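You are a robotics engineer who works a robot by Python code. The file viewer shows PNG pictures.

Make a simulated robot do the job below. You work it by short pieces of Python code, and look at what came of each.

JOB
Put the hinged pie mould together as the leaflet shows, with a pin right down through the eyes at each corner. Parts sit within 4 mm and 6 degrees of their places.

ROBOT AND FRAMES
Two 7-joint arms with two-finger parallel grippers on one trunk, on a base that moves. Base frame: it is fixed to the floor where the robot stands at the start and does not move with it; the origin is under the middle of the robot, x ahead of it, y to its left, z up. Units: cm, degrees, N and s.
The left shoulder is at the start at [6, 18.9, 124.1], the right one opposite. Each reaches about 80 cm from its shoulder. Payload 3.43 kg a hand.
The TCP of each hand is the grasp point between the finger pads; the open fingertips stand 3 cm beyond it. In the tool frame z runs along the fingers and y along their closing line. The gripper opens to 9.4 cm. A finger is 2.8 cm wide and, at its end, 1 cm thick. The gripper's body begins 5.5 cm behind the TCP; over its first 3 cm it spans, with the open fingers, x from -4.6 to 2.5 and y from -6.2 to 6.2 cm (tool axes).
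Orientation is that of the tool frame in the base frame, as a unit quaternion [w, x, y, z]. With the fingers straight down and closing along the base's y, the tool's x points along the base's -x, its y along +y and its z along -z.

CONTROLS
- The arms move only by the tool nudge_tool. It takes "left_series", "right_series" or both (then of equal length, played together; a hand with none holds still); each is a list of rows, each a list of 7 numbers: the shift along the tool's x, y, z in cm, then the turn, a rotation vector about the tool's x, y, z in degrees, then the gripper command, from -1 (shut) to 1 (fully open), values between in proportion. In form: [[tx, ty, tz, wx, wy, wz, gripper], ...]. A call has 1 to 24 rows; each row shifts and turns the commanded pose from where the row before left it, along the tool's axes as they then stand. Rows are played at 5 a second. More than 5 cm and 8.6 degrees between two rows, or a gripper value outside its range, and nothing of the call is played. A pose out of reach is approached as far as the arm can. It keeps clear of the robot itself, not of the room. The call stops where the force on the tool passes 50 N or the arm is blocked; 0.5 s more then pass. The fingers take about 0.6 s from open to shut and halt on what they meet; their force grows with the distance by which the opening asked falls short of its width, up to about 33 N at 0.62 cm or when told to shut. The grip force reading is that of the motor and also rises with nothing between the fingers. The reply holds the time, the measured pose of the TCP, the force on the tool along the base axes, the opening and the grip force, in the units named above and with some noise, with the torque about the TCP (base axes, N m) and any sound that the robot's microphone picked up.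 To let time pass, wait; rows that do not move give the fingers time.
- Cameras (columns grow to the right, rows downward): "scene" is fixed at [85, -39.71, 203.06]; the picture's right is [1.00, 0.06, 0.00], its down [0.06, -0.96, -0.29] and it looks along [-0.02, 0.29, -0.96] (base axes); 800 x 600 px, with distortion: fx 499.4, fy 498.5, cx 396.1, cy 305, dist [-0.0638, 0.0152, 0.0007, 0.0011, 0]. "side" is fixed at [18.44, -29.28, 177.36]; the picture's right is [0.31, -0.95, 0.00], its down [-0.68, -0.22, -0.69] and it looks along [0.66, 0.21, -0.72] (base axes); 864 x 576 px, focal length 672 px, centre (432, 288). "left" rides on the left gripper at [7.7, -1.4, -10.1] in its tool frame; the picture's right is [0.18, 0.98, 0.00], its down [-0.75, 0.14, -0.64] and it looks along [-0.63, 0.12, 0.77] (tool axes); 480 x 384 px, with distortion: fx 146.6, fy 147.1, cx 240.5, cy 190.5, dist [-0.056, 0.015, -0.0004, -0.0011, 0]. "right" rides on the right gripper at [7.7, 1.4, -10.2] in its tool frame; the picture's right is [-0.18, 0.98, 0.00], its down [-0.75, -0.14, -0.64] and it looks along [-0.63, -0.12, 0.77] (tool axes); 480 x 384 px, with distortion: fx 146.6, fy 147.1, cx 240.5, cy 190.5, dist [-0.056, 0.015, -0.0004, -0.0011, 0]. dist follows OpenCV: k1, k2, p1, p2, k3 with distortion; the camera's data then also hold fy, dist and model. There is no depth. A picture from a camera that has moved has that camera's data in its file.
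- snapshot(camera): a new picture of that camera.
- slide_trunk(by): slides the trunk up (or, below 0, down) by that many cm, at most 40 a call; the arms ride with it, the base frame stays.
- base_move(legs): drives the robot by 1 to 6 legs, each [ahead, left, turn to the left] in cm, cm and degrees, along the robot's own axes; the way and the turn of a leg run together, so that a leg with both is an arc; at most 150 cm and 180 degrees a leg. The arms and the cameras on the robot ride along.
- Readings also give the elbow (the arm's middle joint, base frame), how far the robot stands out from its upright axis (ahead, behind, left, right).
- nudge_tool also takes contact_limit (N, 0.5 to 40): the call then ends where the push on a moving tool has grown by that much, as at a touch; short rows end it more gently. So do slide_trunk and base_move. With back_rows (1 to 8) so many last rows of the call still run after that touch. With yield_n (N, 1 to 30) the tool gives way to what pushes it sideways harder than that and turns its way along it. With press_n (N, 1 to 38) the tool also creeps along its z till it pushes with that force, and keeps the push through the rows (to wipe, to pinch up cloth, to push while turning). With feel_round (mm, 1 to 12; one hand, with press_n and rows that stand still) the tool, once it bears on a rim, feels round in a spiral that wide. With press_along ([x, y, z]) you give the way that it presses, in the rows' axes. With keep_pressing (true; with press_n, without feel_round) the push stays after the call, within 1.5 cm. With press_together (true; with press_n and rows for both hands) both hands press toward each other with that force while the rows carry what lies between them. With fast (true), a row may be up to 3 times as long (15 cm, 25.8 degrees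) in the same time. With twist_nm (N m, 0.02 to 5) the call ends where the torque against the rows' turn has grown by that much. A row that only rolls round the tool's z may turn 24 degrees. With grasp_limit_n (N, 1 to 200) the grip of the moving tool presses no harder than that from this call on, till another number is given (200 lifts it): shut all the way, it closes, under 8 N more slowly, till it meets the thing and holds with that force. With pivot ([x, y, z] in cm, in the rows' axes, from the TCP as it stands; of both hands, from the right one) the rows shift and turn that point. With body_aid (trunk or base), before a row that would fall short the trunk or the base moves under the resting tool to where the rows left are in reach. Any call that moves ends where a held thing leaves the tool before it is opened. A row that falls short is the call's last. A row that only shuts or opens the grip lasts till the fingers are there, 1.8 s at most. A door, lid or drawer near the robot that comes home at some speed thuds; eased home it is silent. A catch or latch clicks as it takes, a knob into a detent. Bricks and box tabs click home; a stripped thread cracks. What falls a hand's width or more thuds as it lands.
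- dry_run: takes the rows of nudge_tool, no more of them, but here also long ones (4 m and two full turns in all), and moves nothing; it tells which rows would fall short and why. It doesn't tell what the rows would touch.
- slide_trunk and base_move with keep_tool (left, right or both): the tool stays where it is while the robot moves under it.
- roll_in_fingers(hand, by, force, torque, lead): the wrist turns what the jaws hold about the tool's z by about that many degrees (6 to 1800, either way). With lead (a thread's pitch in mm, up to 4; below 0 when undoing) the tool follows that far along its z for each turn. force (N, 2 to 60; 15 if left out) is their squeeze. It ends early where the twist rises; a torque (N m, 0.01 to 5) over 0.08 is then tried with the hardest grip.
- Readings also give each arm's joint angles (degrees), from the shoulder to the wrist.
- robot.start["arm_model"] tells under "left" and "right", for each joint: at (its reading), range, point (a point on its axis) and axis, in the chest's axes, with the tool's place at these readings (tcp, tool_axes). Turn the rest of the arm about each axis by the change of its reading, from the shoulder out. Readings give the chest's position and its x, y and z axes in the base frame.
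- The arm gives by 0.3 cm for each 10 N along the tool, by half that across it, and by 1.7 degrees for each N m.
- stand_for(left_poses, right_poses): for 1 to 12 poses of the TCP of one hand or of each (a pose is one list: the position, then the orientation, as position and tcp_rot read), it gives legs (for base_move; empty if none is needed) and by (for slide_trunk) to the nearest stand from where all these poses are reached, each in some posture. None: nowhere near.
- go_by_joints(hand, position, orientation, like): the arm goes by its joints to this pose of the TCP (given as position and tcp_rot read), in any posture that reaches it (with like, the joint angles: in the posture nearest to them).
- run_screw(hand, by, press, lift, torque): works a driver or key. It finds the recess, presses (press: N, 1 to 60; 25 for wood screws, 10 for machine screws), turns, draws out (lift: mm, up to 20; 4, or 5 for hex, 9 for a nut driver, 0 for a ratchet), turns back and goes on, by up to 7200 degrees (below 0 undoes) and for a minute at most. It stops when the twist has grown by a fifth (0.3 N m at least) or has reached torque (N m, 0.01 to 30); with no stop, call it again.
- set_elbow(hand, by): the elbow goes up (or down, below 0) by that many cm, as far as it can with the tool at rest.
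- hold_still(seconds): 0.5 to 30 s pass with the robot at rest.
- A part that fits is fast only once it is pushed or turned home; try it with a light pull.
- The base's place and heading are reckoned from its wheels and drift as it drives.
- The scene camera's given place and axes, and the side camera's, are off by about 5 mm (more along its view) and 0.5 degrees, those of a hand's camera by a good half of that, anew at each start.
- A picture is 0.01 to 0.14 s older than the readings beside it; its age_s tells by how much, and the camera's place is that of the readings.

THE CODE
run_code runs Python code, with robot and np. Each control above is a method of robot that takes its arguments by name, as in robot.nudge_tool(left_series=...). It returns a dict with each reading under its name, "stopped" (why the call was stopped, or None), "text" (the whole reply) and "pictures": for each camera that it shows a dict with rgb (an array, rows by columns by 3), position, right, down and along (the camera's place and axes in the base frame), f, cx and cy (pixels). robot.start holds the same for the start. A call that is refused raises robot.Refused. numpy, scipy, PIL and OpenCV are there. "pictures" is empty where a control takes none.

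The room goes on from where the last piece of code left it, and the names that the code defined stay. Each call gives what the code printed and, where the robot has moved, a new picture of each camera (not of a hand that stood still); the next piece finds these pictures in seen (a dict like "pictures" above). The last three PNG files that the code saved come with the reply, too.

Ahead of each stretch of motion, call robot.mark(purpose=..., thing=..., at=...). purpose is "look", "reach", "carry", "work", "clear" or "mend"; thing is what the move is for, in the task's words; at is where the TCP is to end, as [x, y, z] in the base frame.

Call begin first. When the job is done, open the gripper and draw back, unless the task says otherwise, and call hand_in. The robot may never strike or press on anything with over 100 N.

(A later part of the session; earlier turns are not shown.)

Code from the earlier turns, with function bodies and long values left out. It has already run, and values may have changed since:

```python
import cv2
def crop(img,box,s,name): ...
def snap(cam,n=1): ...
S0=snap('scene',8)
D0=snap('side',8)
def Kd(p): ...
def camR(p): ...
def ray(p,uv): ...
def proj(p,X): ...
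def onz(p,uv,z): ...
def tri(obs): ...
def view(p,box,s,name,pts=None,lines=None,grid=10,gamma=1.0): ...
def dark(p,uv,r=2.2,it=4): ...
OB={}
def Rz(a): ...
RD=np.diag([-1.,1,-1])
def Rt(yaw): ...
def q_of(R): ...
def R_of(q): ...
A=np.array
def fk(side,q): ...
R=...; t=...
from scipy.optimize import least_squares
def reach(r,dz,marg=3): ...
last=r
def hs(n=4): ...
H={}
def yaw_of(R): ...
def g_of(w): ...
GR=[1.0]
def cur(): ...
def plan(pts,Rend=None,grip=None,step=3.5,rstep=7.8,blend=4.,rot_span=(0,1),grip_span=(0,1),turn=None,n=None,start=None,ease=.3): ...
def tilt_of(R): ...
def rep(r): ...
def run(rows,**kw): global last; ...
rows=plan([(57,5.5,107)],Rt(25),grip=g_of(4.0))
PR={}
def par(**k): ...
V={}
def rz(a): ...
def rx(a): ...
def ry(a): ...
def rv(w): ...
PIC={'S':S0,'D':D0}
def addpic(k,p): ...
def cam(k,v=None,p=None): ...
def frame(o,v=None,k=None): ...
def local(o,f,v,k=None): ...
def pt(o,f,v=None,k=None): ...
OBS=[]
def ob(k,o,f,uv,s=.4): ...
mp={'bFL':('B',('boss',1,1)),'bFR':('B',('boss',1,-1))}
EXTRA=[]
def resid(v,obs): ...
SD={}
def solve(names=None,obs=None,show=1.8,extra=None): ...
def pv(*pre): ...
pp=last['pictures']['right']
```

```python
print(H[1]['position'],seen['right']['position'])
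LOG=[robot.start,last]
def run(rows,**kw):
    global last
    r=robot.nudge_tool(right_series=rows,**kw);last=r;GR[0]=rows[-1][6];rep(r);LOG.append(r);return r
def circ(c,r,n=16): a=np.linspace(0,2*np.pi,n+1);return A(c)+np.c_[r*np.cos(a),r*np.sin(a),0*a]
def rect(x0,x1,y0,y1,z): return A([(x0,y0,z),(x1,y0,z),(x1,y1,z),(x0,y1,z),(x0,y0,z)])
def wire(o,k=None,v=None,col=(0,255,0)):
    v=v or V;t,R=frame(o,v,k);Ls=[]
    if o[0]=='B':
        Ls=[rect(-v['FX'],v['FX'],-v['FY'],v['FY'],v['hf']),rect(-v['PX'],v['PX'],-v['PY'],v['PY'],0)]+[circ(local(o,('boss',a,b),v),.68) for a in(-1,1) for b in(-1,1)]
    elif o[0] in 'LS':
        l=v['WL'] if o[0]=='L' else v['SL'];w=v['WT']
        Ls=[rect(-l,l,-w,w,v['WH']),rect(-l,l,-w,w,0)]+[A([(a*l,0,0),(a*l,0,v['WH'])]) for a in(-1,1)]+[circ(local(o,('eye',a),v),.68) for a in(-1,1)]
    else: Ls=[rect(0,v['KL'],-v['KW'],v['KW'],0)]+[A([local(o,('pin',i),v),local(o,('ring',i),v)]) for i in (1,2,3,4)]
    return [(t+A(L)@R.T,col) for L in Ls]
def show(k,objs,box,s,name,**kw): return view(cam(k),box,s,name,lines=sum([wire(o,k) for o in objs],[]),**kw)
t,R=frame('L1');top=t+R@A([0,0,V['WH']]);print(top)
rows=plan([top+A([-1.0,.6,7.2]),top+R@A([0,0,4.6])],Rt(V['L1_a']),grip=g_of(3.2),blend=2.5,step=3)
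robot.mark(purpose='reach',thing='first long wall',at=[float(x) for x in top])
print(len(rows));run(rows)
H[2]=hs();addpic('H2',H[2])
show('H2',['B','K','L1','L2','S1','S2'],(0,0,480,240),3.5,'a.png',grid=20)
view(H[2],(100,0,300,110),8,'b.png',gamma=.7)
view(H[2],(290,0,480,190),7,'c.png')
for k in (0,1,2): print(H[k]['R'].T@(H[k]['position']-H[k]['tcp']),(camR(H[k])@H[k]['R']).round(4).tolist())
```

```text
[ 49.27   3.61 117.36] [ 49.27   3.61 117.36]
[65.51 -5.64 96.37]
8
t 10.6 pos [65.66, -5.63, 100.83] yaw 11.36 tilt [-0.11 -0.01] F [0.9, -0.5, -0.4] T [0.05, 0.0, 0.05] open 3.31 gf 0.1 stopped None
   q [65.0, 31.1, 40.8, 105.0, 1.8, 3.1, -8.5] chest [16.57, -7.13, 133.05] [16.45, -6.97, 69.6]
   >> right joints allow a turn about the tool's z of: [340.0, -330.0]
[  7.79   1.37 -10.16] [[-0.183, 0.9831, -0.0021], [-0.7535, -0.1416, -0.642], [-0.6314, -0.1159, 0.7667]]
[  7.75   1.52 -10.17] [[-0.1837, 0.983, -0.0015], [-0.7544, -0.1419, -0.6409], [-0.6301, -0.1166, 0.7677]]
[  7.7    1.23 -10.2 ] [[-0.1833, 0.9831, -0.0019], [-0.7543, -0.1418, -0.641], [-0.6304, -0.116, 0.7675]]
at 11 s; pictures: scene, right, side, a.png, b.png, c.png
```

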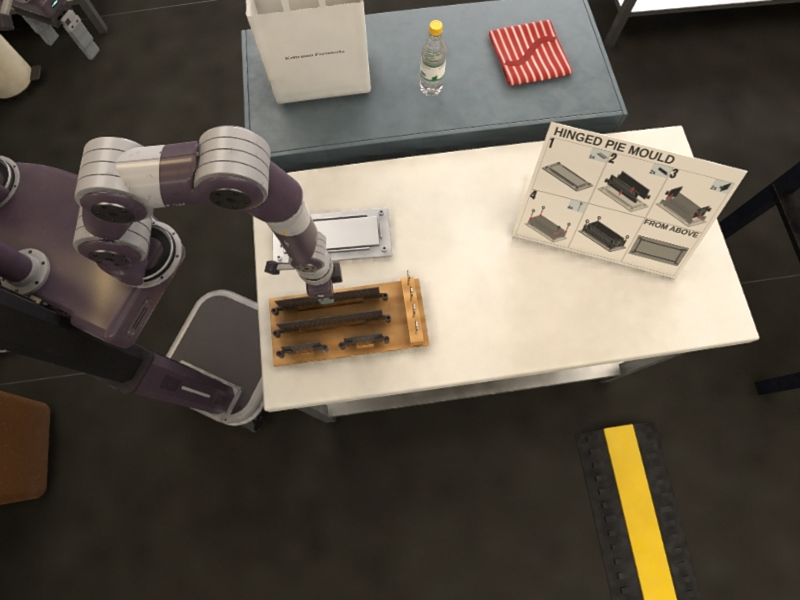

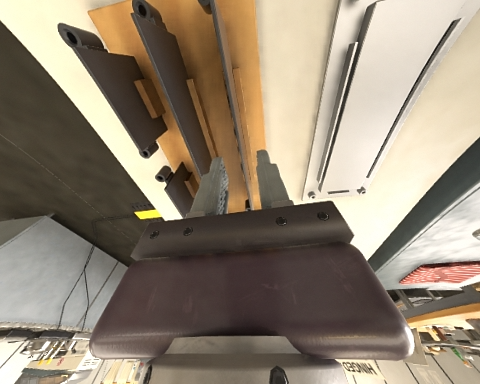

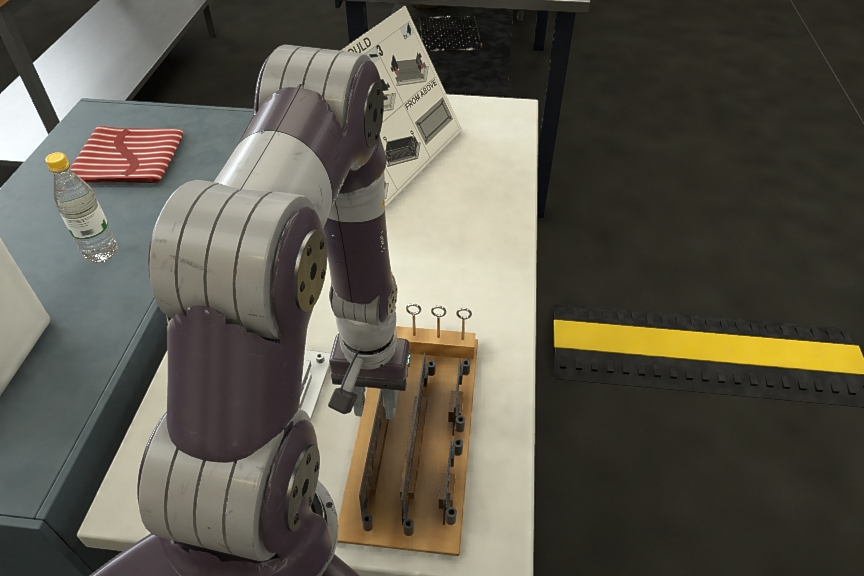

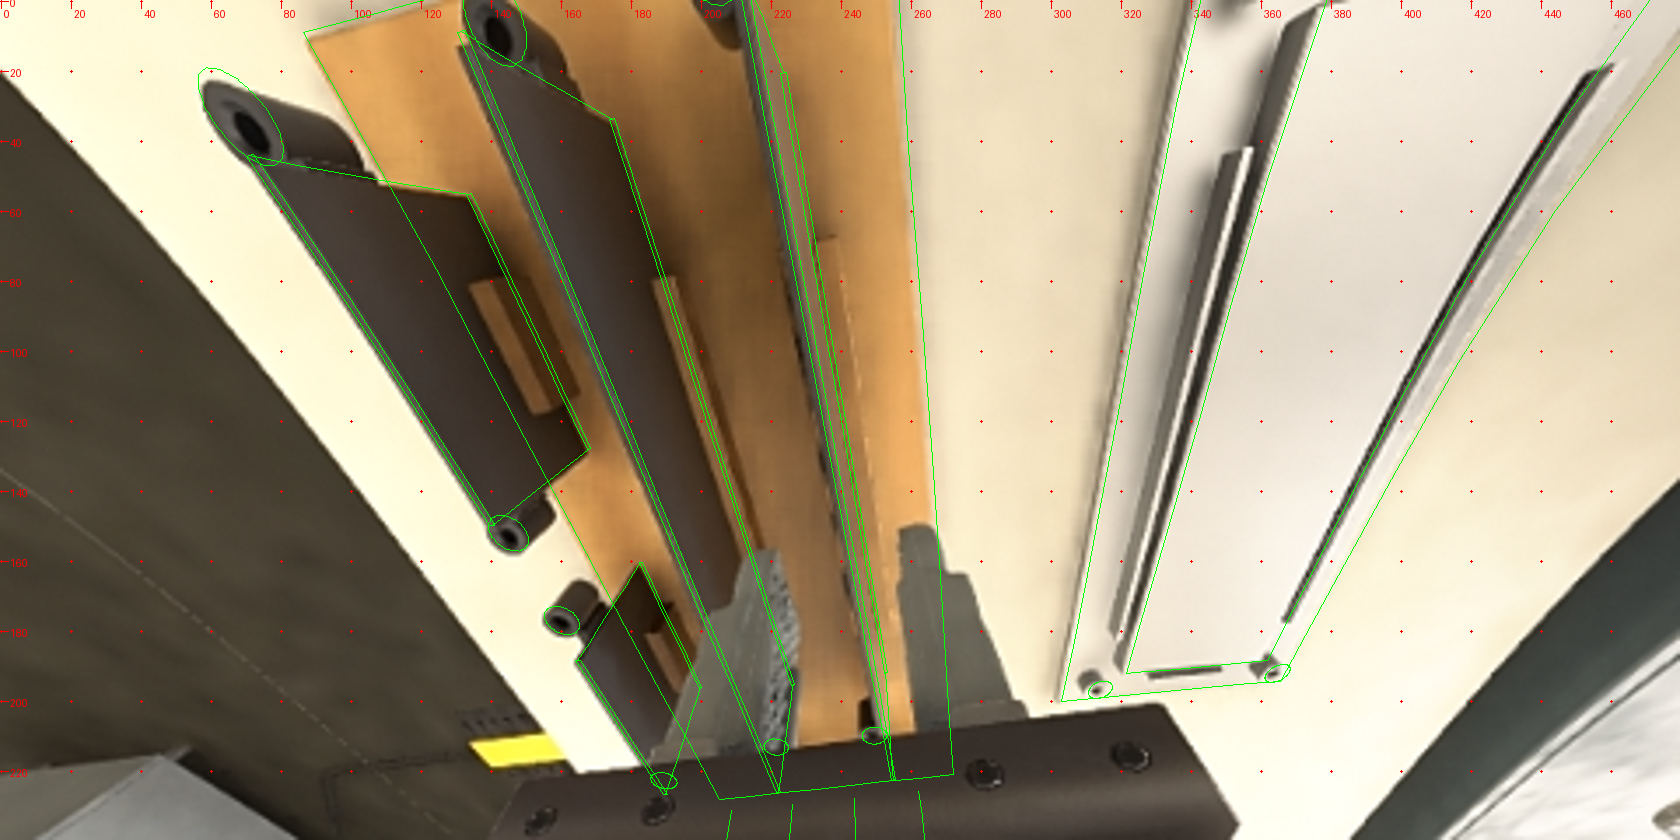

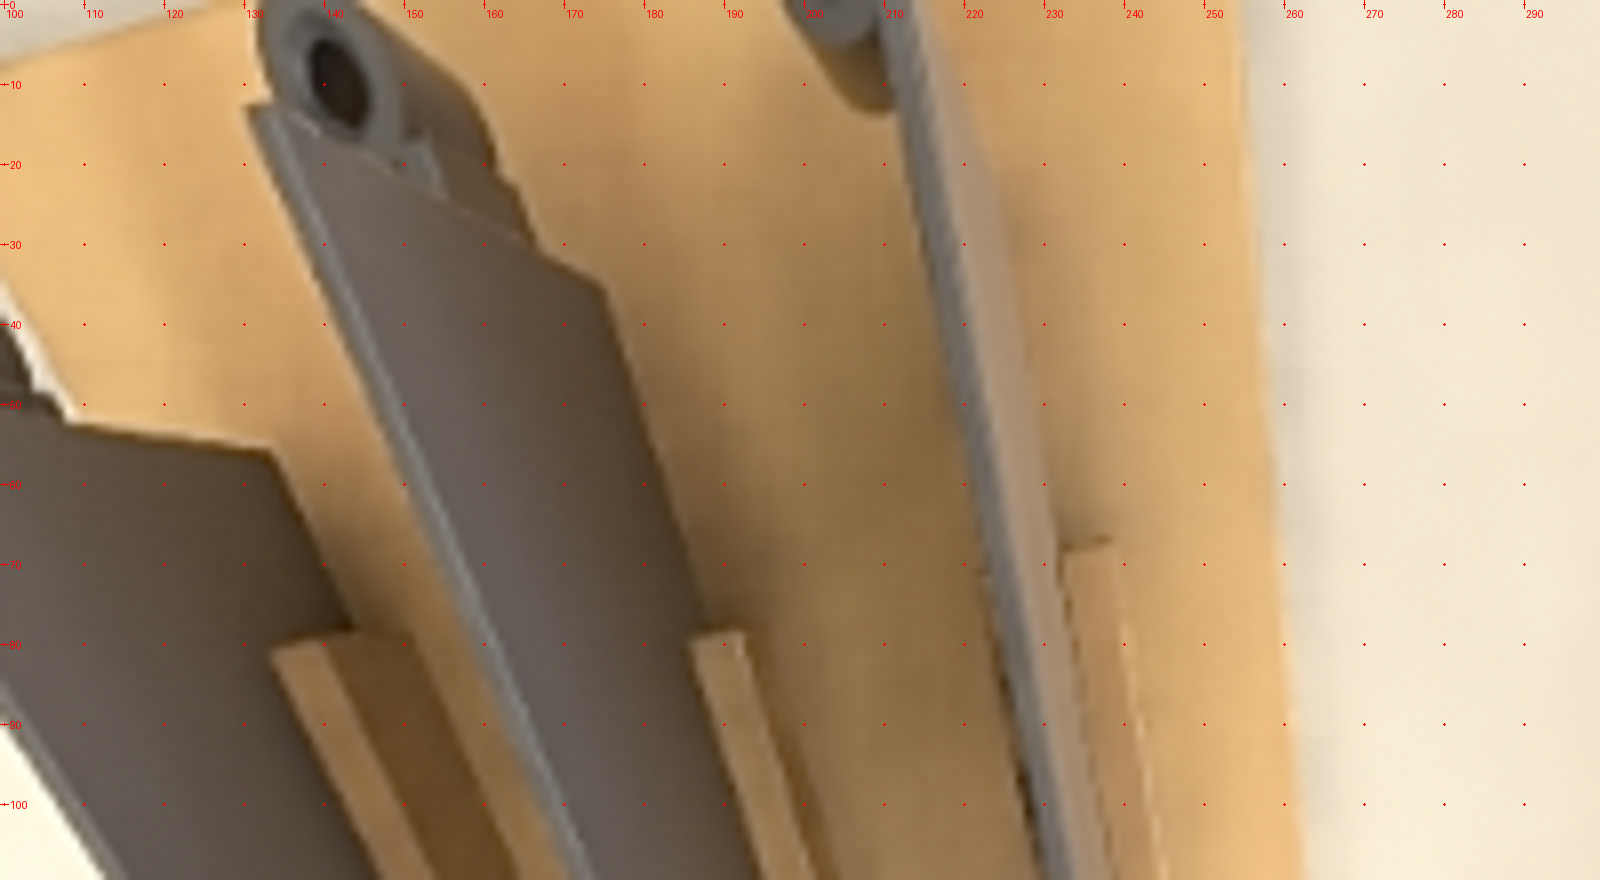

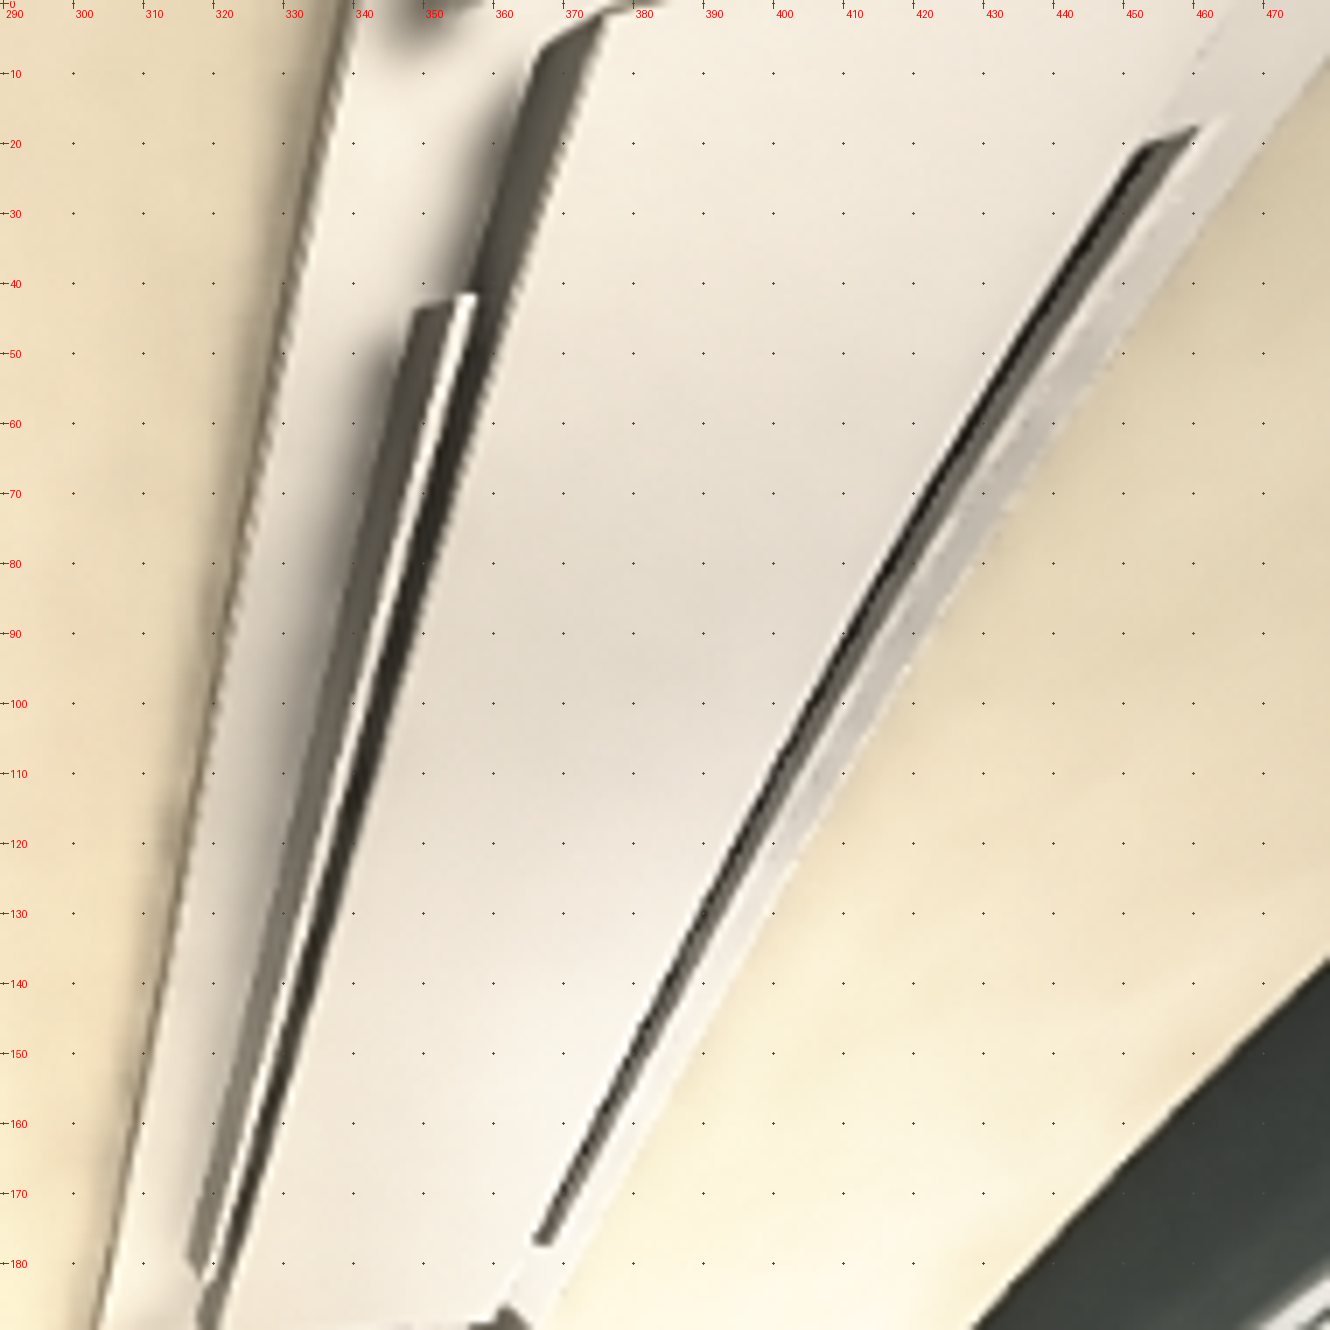

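```python
CO=A([7.72,1.38,-10.16]);U,_,Vt=np.linalg.svd(np.mean([camR(H[k])@H[k]['R'] for k in (0,1,2)],0));CR=U@Vt
def fix(p):
    p['tcp_read']=p.get('tcp_read',p['tcp']);p['R_read']=p.get('R_read',p['R'])
    U,_,Vt=np.linalg.svd(camR(p).T@CR);p['R']=U@Vt;p['tcp']=p['position']-p['R']@CO;return p
for k in (0,1,2): fix(H[k]);print(H[k]['tcp'],H[k]['tcp_read'],yaw_of(H[k]['R']),tilt_of(H[k]['R']))
par(RL=(9.3,1),RS=(2,1),GW=(.45,.3),RT=(.3,.2),hr=(.8,.5))
_local=local
def local(o,f,v,k=None):
    if f[0]=='xyz': return f[1](v)
    if o[0]=='B':
        if f[0]=='lr': return (f[1]*v['RL'],f[2]*(v['FY']+v['GW']+f[3]*v['RT']),f[4]*v['hr'])
        if f[0]=='sr': return (f[1]*(v['FX']+v['GW']+f[3]*v['RT']),f[2]*v['RS'],f[4]*v['hr'])
        if f[0]=='fb': return (f[1]*v['FX'],f[2]*v['FY'],0)
    return _local(o,f,v)
for f,a in [(('lr',-1,-1,1,0),(348.7,43.7)),(('lr',-1,-1,1,1),(354.8,41.9)),(('lr',-1,-1,0,1),(357.7,41.5)),(('floor',-1,-1),(376.3,1.3)),(('fb',-1,-1),(366.8,6.3)),(('lr',-1,1,0,1),(461,17.5)),(('lr',1,1,0,1),(367.8,177.5))]: ob('H2','B',f,a,.4)
for f,a in [(('sr',-1,-1,1,1),(267.4,95)),(('sr',-1,1,1,1),(291.3,98.3)),(('sr',-1,-1,0,1),(267.2,97.3)),(('sr',-1,1,0,1),(290.7,100.4)),(('lr',-1,-1,1,1),(247.4,114.3)),(('lr',-1,-1,0,1),(249.5,114.6)),(('lr',-1,1,0,1),(298.8,120.2))]: ob('H1','B',f,a,.4)
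for f,a in [(('sr',1,1,0,1),(276.6,352.5)),(('sr',1,-1,0,1),(300.3,355.8)),(('lr',1,1,0,1),(255.7,365.3)),(('lr',1,-1,1,1),(311,372.3)),(('lr',1,-1,1,0),(311.5,376))]: ob('D','B',f,a,.6)
for o,f,a,s in [('L2',('top',-1,-1),(130.2,12.6),.5),('L2',('top',-1,1),(133.3,12.2),.7),('L2',('bot',-1,1),(175,35.2),.4),('S1',('bot',-1,1),(133.5,55.8),.4),('L2',('eye',-1),(140.6,8.6),.6)]: ob('H2',o,f,a,s)
view(H[2],(45,0,145,65),13,'a.png',gamma=.6)
view(H[2],(130,135,290,222),10,'b.png',gamma=.6)
view(H[2],(295,165,380,205),16,'c.png')
```

```text
[ 39.5   19.27 128.61] [ 39.51  19.33 128.6 ] 69.65477602431264 [-0.02 -0.11]
[ 56.87   5.61 107.21] [ 56.96   5.51 107.21] 24.93664197156699 [ 0.08 -0.  ]
[ 65.71  -5.77 100.87] [ 65.66  -5.63 100.83] 11.36760929117614 [-0.13 -0.01]
at 11 s; pictures: a.png, b.png, c.png
```

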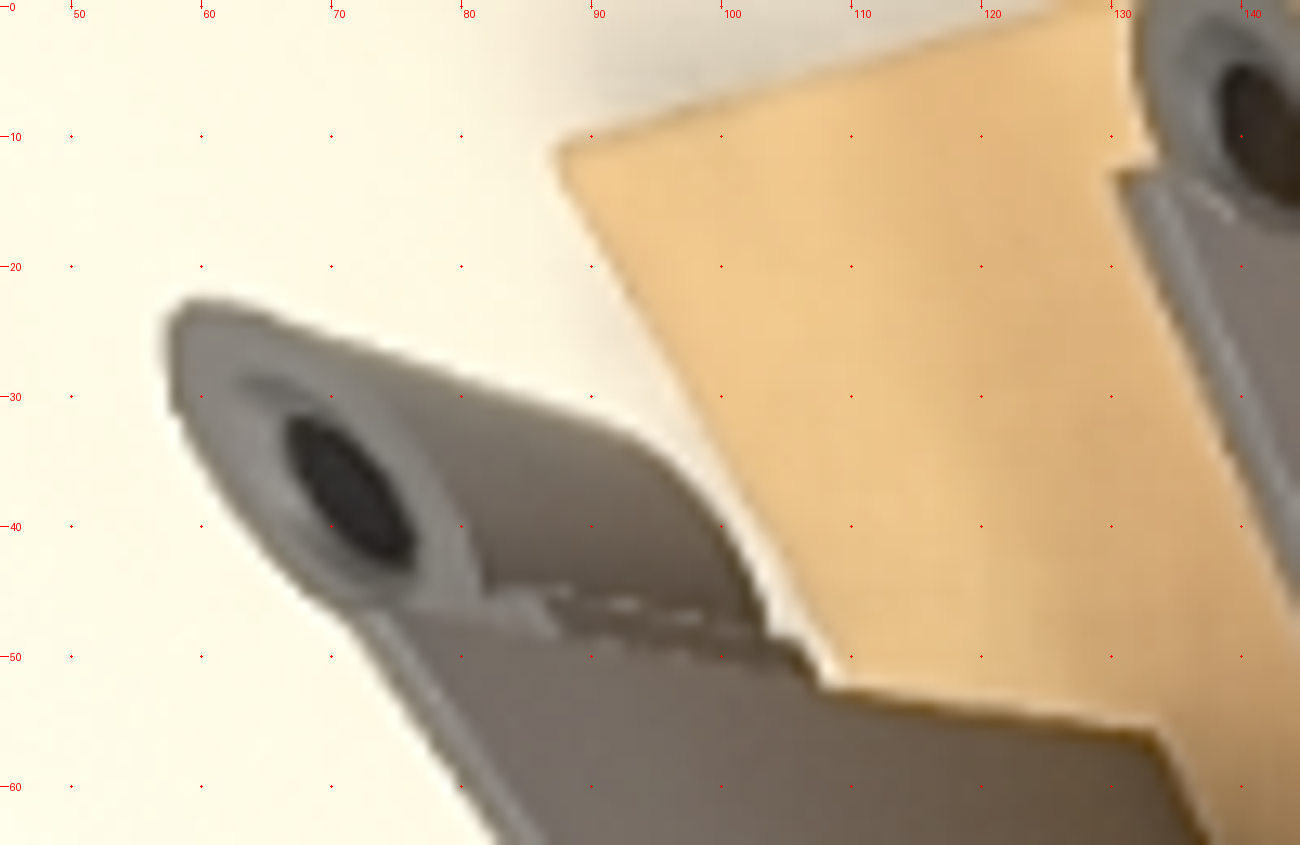

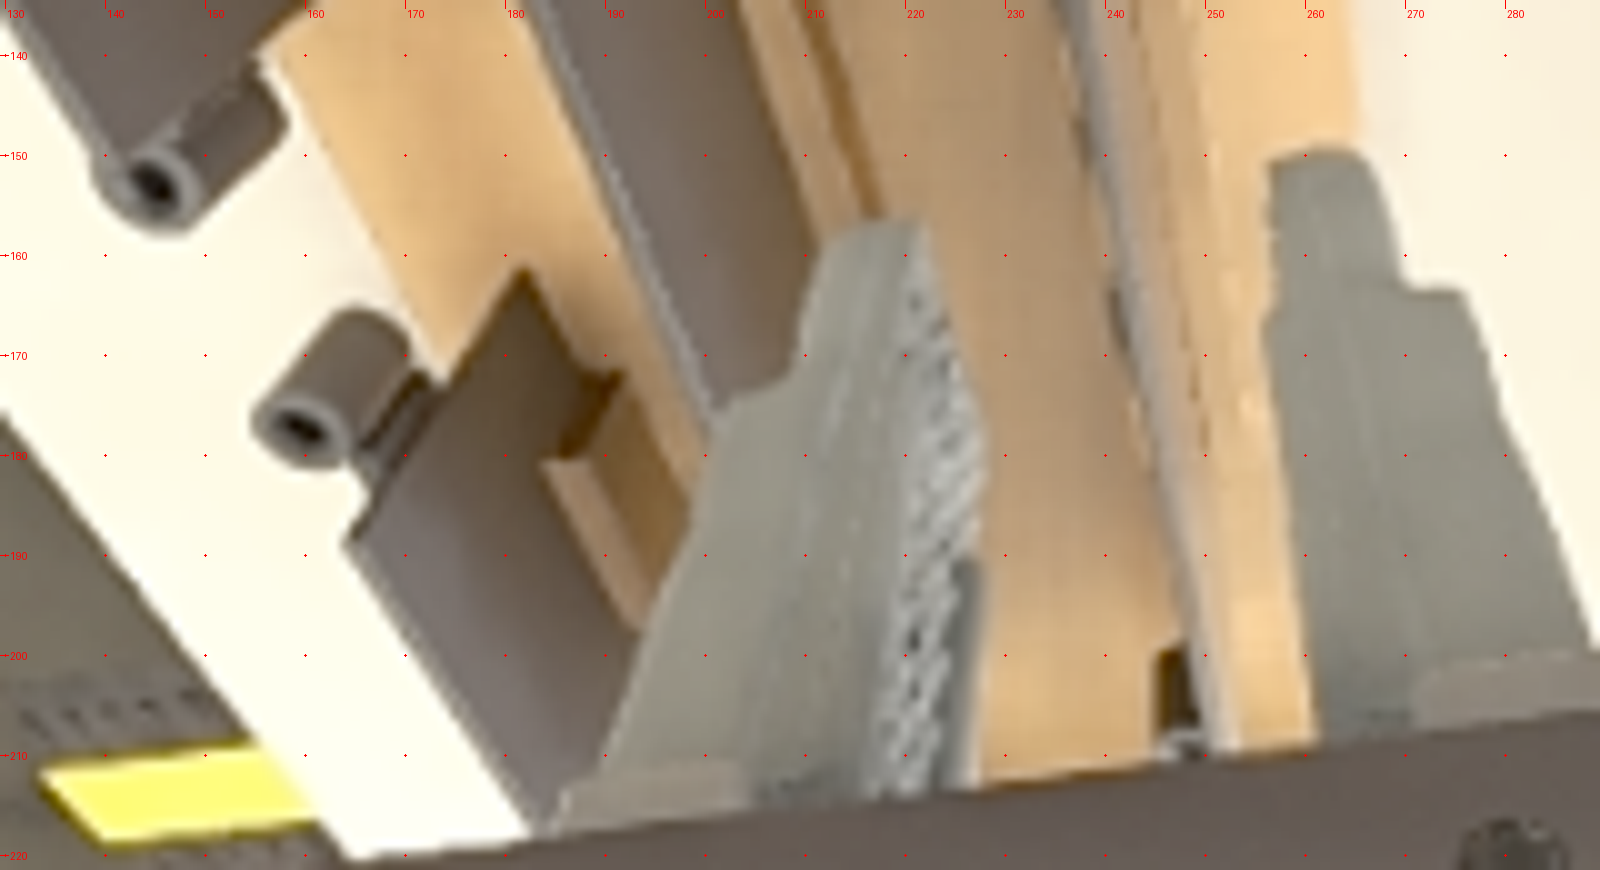

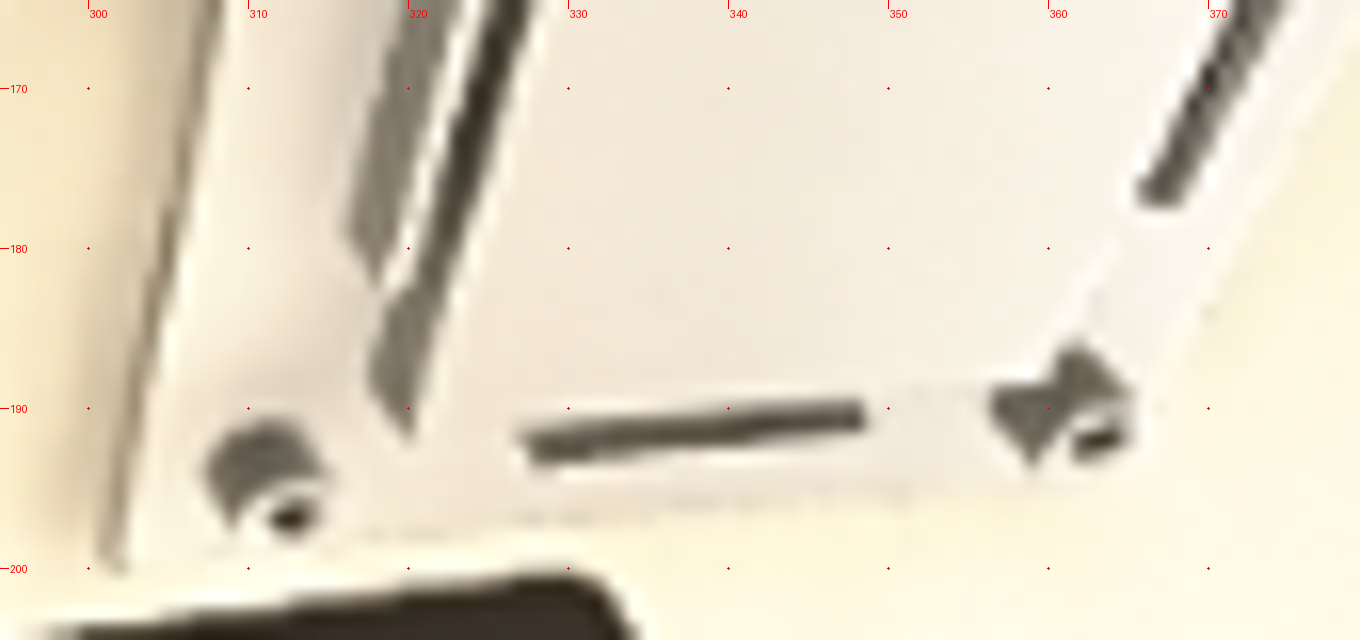

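```python
from scipy.ndimage import map_coordinates,gaussian_filter1d
_RC={}
def nray(k,uv):
    key=(k[0],uv[0],uv[1])
    if key not in _RC:
        p=dict(PIC[k]);p['right'],p['down'],p['along']=np.eye(3);_RC[key]=ray(p,uv)
    return _RC[key]
def resid(v,obs):
    by={}
    for i,o in enumerate(obs): by.setdefault(o[0],[]).append(i)
    out=np.zeros((len(obs),2))
    for k,ix in by.items():
        c=cam(k,v);Rc=camR(c);cache={};fr={}
        def P_(o,f):
            if (o,f) not in cache:
                if o=='T': cache[o,f]=pt(o,f,v,k)
                else:
                    if o not in fr: fr[o]=frame(o,v,k)
                    cache[o,f]=fr[o][0]+fr[o][1]@A(local(o,f,v),float)
            return cache[o,f]
        ip=[i for i in ix if obs[i][2][0]!='line'];il=[i for i in ix if obs[i][2][0]=='line']
        if ip: out[ip]=proj(c,A([P_(obs[i][1],obs[i][2]) for i in ip]))-A([obs[i][3] for i in ip])
        if il:
            X1=A([P_(obs[i][1],obs[i][2][1]) for i in il]);X2=A([P_(obs[i][1],obs[i][2][2]) for i in il]);uv=A([obs[i][3] for i in il])
            r=A([nray(k,obs[i][3]) for i in il])@Rc;d=X2-X1;d/=np.linalg.norm(d,axis=1)[:,None];w=X1-c['position']
            b=(d*r).sum(1);t=(b*(r*w).sum(1)-(d*w).sum(1))/(1-b*b);X=X1+t[:,None]*d
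            q=proj(c,X);tt=proj(c,X+.01*d)-q;tt/=np.linalg.norm(tt,axis=1)[:,None]
            e=q-uv;out[il,0]=e[:,0]*tt[:,1]-e[:,1]*tt[:,0]
    return out
def edge(k,o,f1,f2,ts,pol=0,w=2.5,s=.35,ch=None,add=True,thr=3,pr=True):
    # pol>0: brighter toward larger u (or v for flat edges)
    c=cam(k);X1,X2=pt(o,f1,None,k),pt(o,f2,None,k);g=PIC[k]['rgbf'];g=g.mean(2) if ch is None else g@A(ch,float);res=[]
    for t in ts:
        X=X1+t*(X2-X1);q=proj(c,X);tt=proj(c,X+.001*(X2-X1))-q;tt/=np.linalg.norm(tt);n=A([tt[1],-tt[0]])
        if n[np.argmax(abs(n))]<0:n=-n
        if not(3<q[0]<g.shape[1]-4 and 3<q[1]<g.shape[0]-4): continue
        ss=np.arange(-w-2,w+2.01,.1);al=np.arange(-2.5,2.6,.5)
        Q=q+ss[:,None,None]*n+al[None,:,None]*tt
        prof=map_coordinates(g,[Q[...,1],Q[...,0]],order=3,mode='nearest').mean(1);dp=gaussian_filter1d(prof,4,order=1)*10
        dp=abs(dp) if pol==0 else dp*pol;dp[abs(ss)>w]=-1;i=np.argmax(dp)
        if dp[i]>thr and abs(ss[i])<w-.15:
            if add: ob(k,o,('line',f1,f2),q+ss[i]*n,s)
            res.append(round(float(ss[i]),1))
        else: res.append(None)
    if pr: print(k,o,f1,f2,res)
def drop(k,o=None,f=None): OBS[:]=[x for x in OBS if not(x[0]==k and (o is None or x[1]==o) and (f is None or x[2]==f or x[2][0]==f))]
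for k,o,a in [('H2','S1',(71.2,37.2)),('H2','L2',(141.7,9.8)),('H1','L1',(146.5,73.1)),('H1','L2',(106.2,70.3)),('H1','S1',(51.4,77.1)),('H0','L1',(118.2,12)),('H0','S2',(15,13.5))]:
    drop(k,o,('eye',-1));ob(k,o,('eye',-1),a,.35 if k!='H0' else .7)
for o,f,a,s in [('K',('c',0,-1),(87.2,10.6),.5),('S1',('eye',1),(145,152.7),.3),('S2',('eye',-1),(159.9,177.2),.3),('S2',('top',-1,-1),(163.3,189),.5),('S2',('bot',-1,1),(182.2,160.6),.5),('B',('boss',1,-1),(312.7,196.7),.3),('B',('boss',1,1),(363,192),.3),('B',('floor',1,-1),(320.1,192.2),.4),('B',('lr',1,-1,1,1),(318.1,182.8),.4),('B',('sr',1,-1,0,1),(327.9,193.7),.4),('B',('sr',1,1,0,1),(349,191.4),.4),('B',('plate',1,-1),(302.3,200.3),.6),('T',('t',-1),(221.6,156.2),.5),('T',('t',1),(256.3,150.5),.5)]: ob('H2',o,f,a,s)
solve()
edge('H2','L1',('top',-1,-1),('top',1,-1),[.03,.08,.14,.2,.62,.68],-1,ch=(1,0,0))
edge('H2','L1',('top',-1,1),('top',1,1),[.03,.08,.14,.2,.3,.4,.5],1,ch=(1,0,0))
edge('H2','L2',('top',-1,-1),('top',1,-1),[.03,.1,.2,.3,.4,.5],-1,ch=(1,0,0))
edge('H2','S1',('top',-1,-1),('top',1,-1),[.1,.3,.5,.7,.9],-1)
edge('H2','S2',('top',-1,-1),('top',1,-1),[.1,.3,.5],-1)
edge('H2','B',('floor',-1,-1),('floor',1,-1),[.03,.08,.2,.3,.5,.7,.9],1)
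edge('H2','B',('floor',-1,1),('floor',1,1),[.15,.2,.3,.5,.7,.8],-1)
edge('H2','B',('lr',-1,1,0,1),('lr',1,1,0,1),[.1,.3,.5,.7,.9],1)
solve();pv()
```

```text
rms 0.5572743092632649
   ('H1', 'B', ('lr', -1, 1, 0, 1)) [-0.33  1.03]
   ('H2', 'B', ('sr', 1, -1, 0, 1)) [ 0.92 -0.3 ]
H2 L1 ('top', -1, -1) ('top', 1, -1) [None, -1.4, -1.3, None, -0.7, -1.3]
H2 L1 ('top', -1, 1) ('top', 1, 1) [0.8, 0.6, 0.3, 0.2, 0.1, 0.1, -0.4]
H2 L2 ('top', -1, -1) ('top', 1, -1) [-0.8, -0.7, None, -0.6, -0.6, 1.9]
H2 S1 ('top', -1, -1) ('top', 1, -1) [-0.3, -0.3, -0.3, -0.4, -0.4]
H2 S2 ('top', -1, -1) ('top', 1, -1) [-0.2, -0.2, -0.2]
H2 B ('floor', -1, -1) ('floor', 1, -1) [-0.0, 0.3, -0.0, -0.2, -0.2, -0.4, -0.4]
H2 B ('floor', -1, 1) ('floor', 1, 1) [-0.4, -0.3, -0.3, -0.3, -0.2, -0.3]
H2 B ('lr', -1, 1, 0, 1) ('lr', 1, 1, 0, 1) [0.2, 0.1, 0.1, -0.0, -0.0]
rms 0.6346637216773915
   ('H1', 'B', ('lr', -1, 1, 0, 1)) [-0.34  1.08]
   ('H2', 'B', ('sr', 1, -1, 0, 1)) [ 0.82 -0.25]
   ('H2', 'L2', ('line', ('top', -1, -1), ('top', 1, -1))) [-2.29  0.  ]
B_x=63.92(0.17)  B_y=12.46(0.08)  B_a=7.96(0.14)  B_z=88.27(0.23)  EX=13.20(0.05)  EY=5.12(0.02)  hb=1.06(0.06)  FX=12.00(0.05)  FY=3.94(0.02)  hf=1.15(0.04)  PX=14.96(0.06)  PY=6.71(0.04)  K_x=51.95(0.13)  K_y=-13.33(0.06)  K_a=11.04(0.17)  K_z=88.44(0.22)  KW=8.50(0.04)  KL=36.91(0.15)  WL=11.99(0.04)  SL=4.27(0.03)  WH=7.65(0.06)  EO=0.90(0.03)  SO=0.93(0.03)  ZE=3.54(0.05)  ZS=5.98(0.05)  WT=0.15(0.01)  L1_x=65.69(0.16)  L1_y=-5.61(0.07)  L1_a=11.03(0.17)  L1_l=0.80(0.40)  L2_x=66.74(0.16)  L2_y=-11.03(0.06)  L2_a=11.16(0.17)  L2_l=0.47(0.34)  S1_x=60.93(0.15)  S1_y=-17.82(0.07)  S1_a=11.27(0.24)  S1_l=0.14(0.45)  S2_x=74.68(0.19)  S2_y=-15.10(0.09)  S2_a=11.18(0.30)  S2_l=0.16(0.55)  pinx=33.93(0.13)  pin0=-0.03(0.06)  pind=4.01(0.02)  pinz=3.30(0.09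)  ringz=9.66(0.09)  tipx=1.26(0.15)  tipz=3.03(0.10)  tipy=0.08(0.04)  Sc0=-0.16(0.39)  Sc1=0.30(0.41)  Sc2=-0.85(0.41)  Sc3=0.51(0.18)  Sc4=-0.54(0.18)  Sc5=-0.09(0.29)  Dc0=-0.29(0.35)  Dc1=-0.20(0.34)  Dc2=0.03(0.37)  Dc3=-0.50(0.15)  Dc4=-0.03(0.24)  Dc5=-0.16(0.23)  Hc0=0.01(0.06)  Hc1=0.19(0.15)  Hc2=-0.01(0.18)  Hc3=-0.20(0.10)  Hc4=-0.01(0.13)  Hc5=-0.31(0.11)  dr_x=-0.09(0.36)  dr_y=-0.04(0.36)  dr_a=-0.47(0.32)  RL=9.55(0.04)  RS=2.04(0.03)  GW=0.58(0.02)  RT=0.29(0.03)  hr=1.15(0.05)
at 11 s; pictures: none, as the robot has not moved
```

```python
OBS[:]=[o for o,e in zip(OBS,resid(V,OBS)) if np.abs(e).max()/o[4]<4]
def now():
    p=dict(robot.snapshot(camera='right')['pictures']['right']);U,_,Vt=np.linalg.svd(camR(p).T@CR);R=U@Vt
    return p['position']-R@CO,R
cur=now
def shot(n=3):
    k=max(H)+1;H[k]=fix(hs(n));addpic('H%d'%k,H[k]);p=H[k]
    print('H%d'%k,'tcp',p['tcp'],'yaw %.2f'%yaw_of(p['R']),'tilt',tilt_of(p['R']),'read-diff',p['tcp_read']-p['tcp']);return 'H%d'%k
t,R=frame('L1');g1=t+rz(V['L1_a'])@A([-1.2,-.03,V['WH']-.3]);print(g1)
run(plan([g1],Rt(V['L1_a']),step=2))
k=shot()
show(k,['B','K','L1','L2','S1','S2'],(0,0,480,240),3.5,'a.png',grid=20)
```

```text
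[64.52 -5.87 95.79]
t 11.8 pos [64.38, -5.9, 95.61] yaw 10.91 tilt [-0.23 -0.02] F [0.2, -0.1, 0.0] T [0.02, -0.02, 0.04] open 3.31 gf 0.1 stopped None
   q [65.1, 32.0, 55.8, 91.9, 2.6, 0.4, -8.9] chest [16.76, -7.18, 132.66] [16.45, -6.97, 69.6]
   >> right joints allow a turn about the tool's z of: [340.0, -330.0]
H3 tcp [64.45 -5.84 95.74] yaw 10.78 tilt [-0.09 -0.11] read-diff [-0.07 -0.06 -0.13]
at 12 s; pictures: scene, right, side, a.png
```

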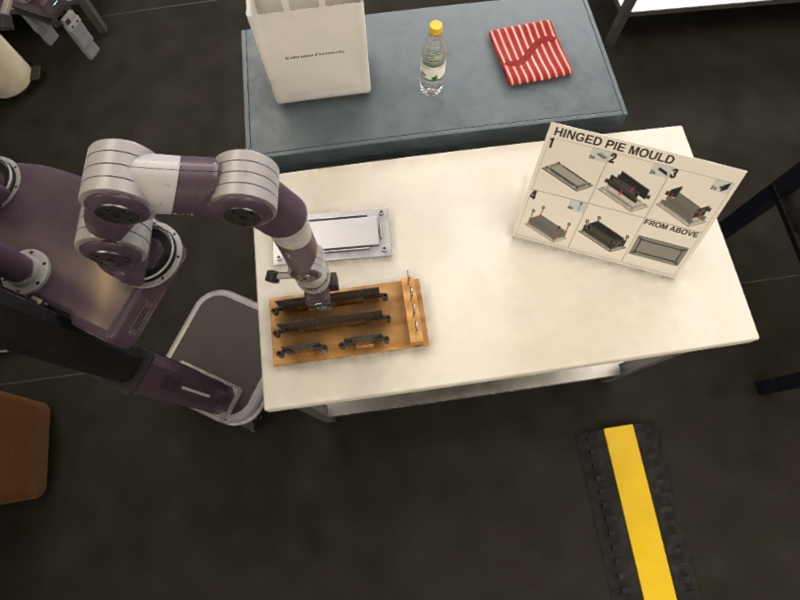

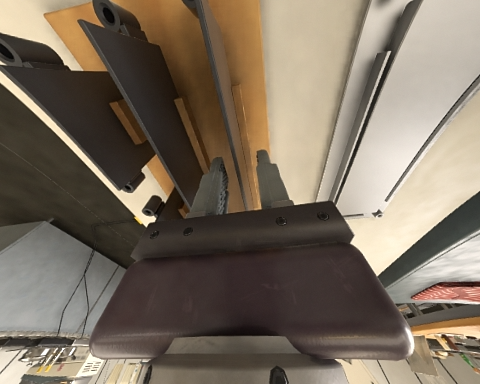

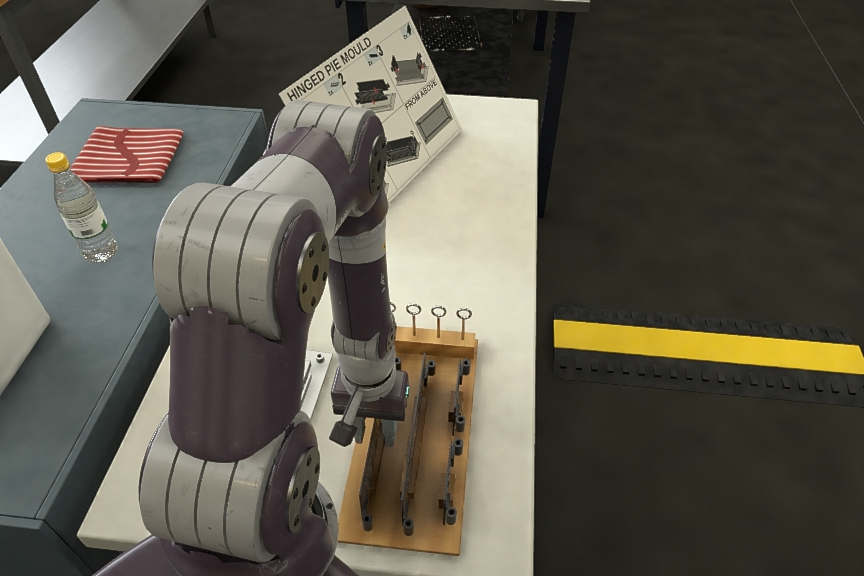

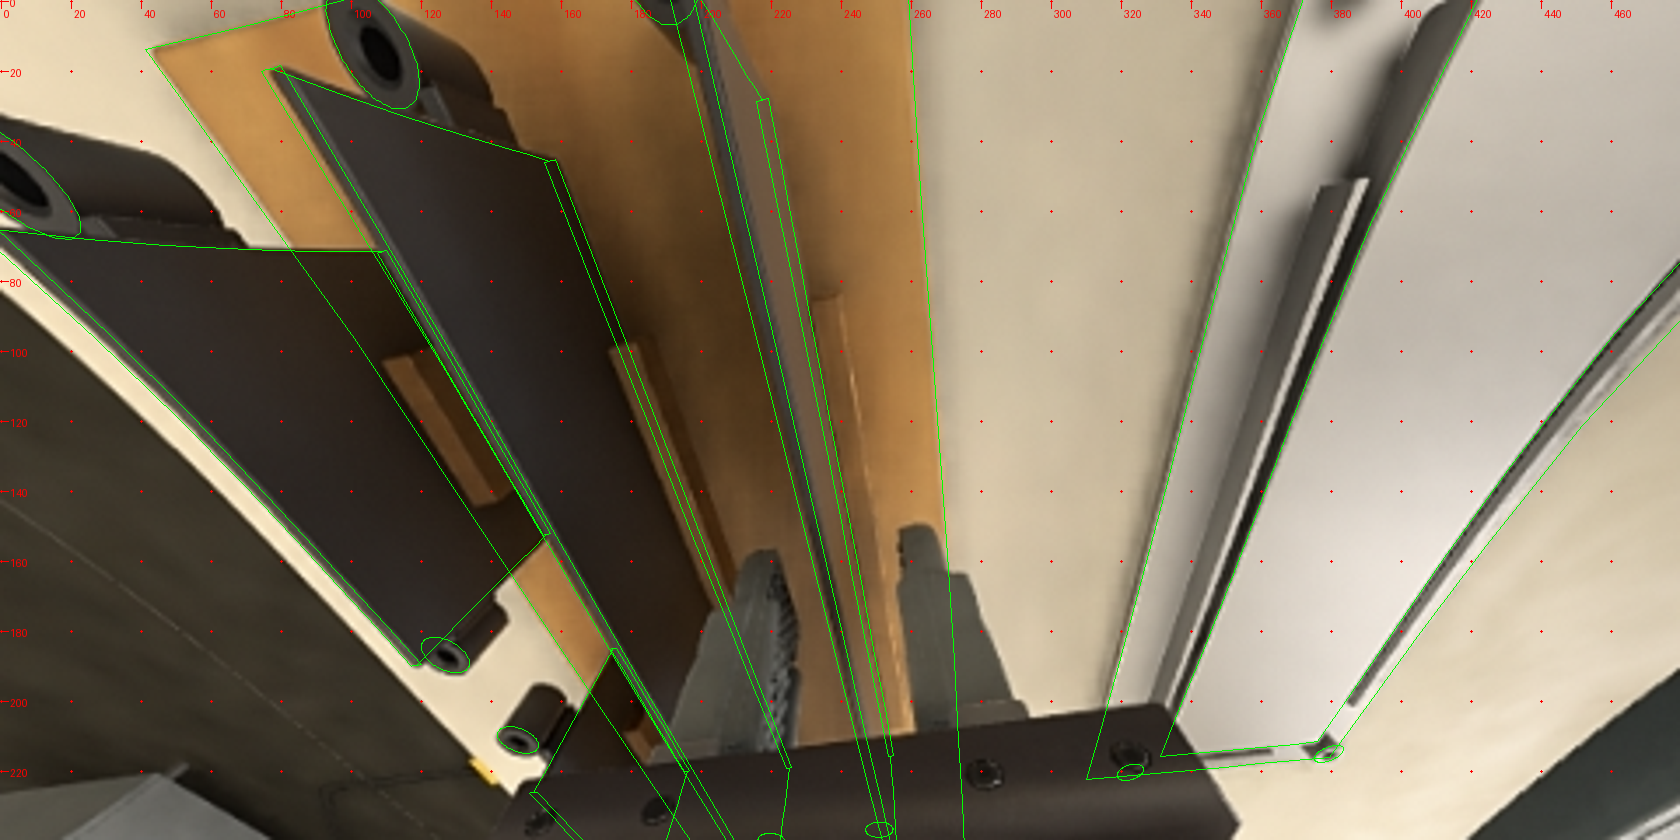

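```python
view(H[3],(30,0,250,100),7.5,'a.png',gamma=.55)
view(H[3],(350,0,480,110),11,'b.png',gamma=.6)
view(H[3],(105,140,395,230),5.8,'c.png',gamma=.55)
```

```text
at 12 s; pictures: a.png, b.png, c.png
```

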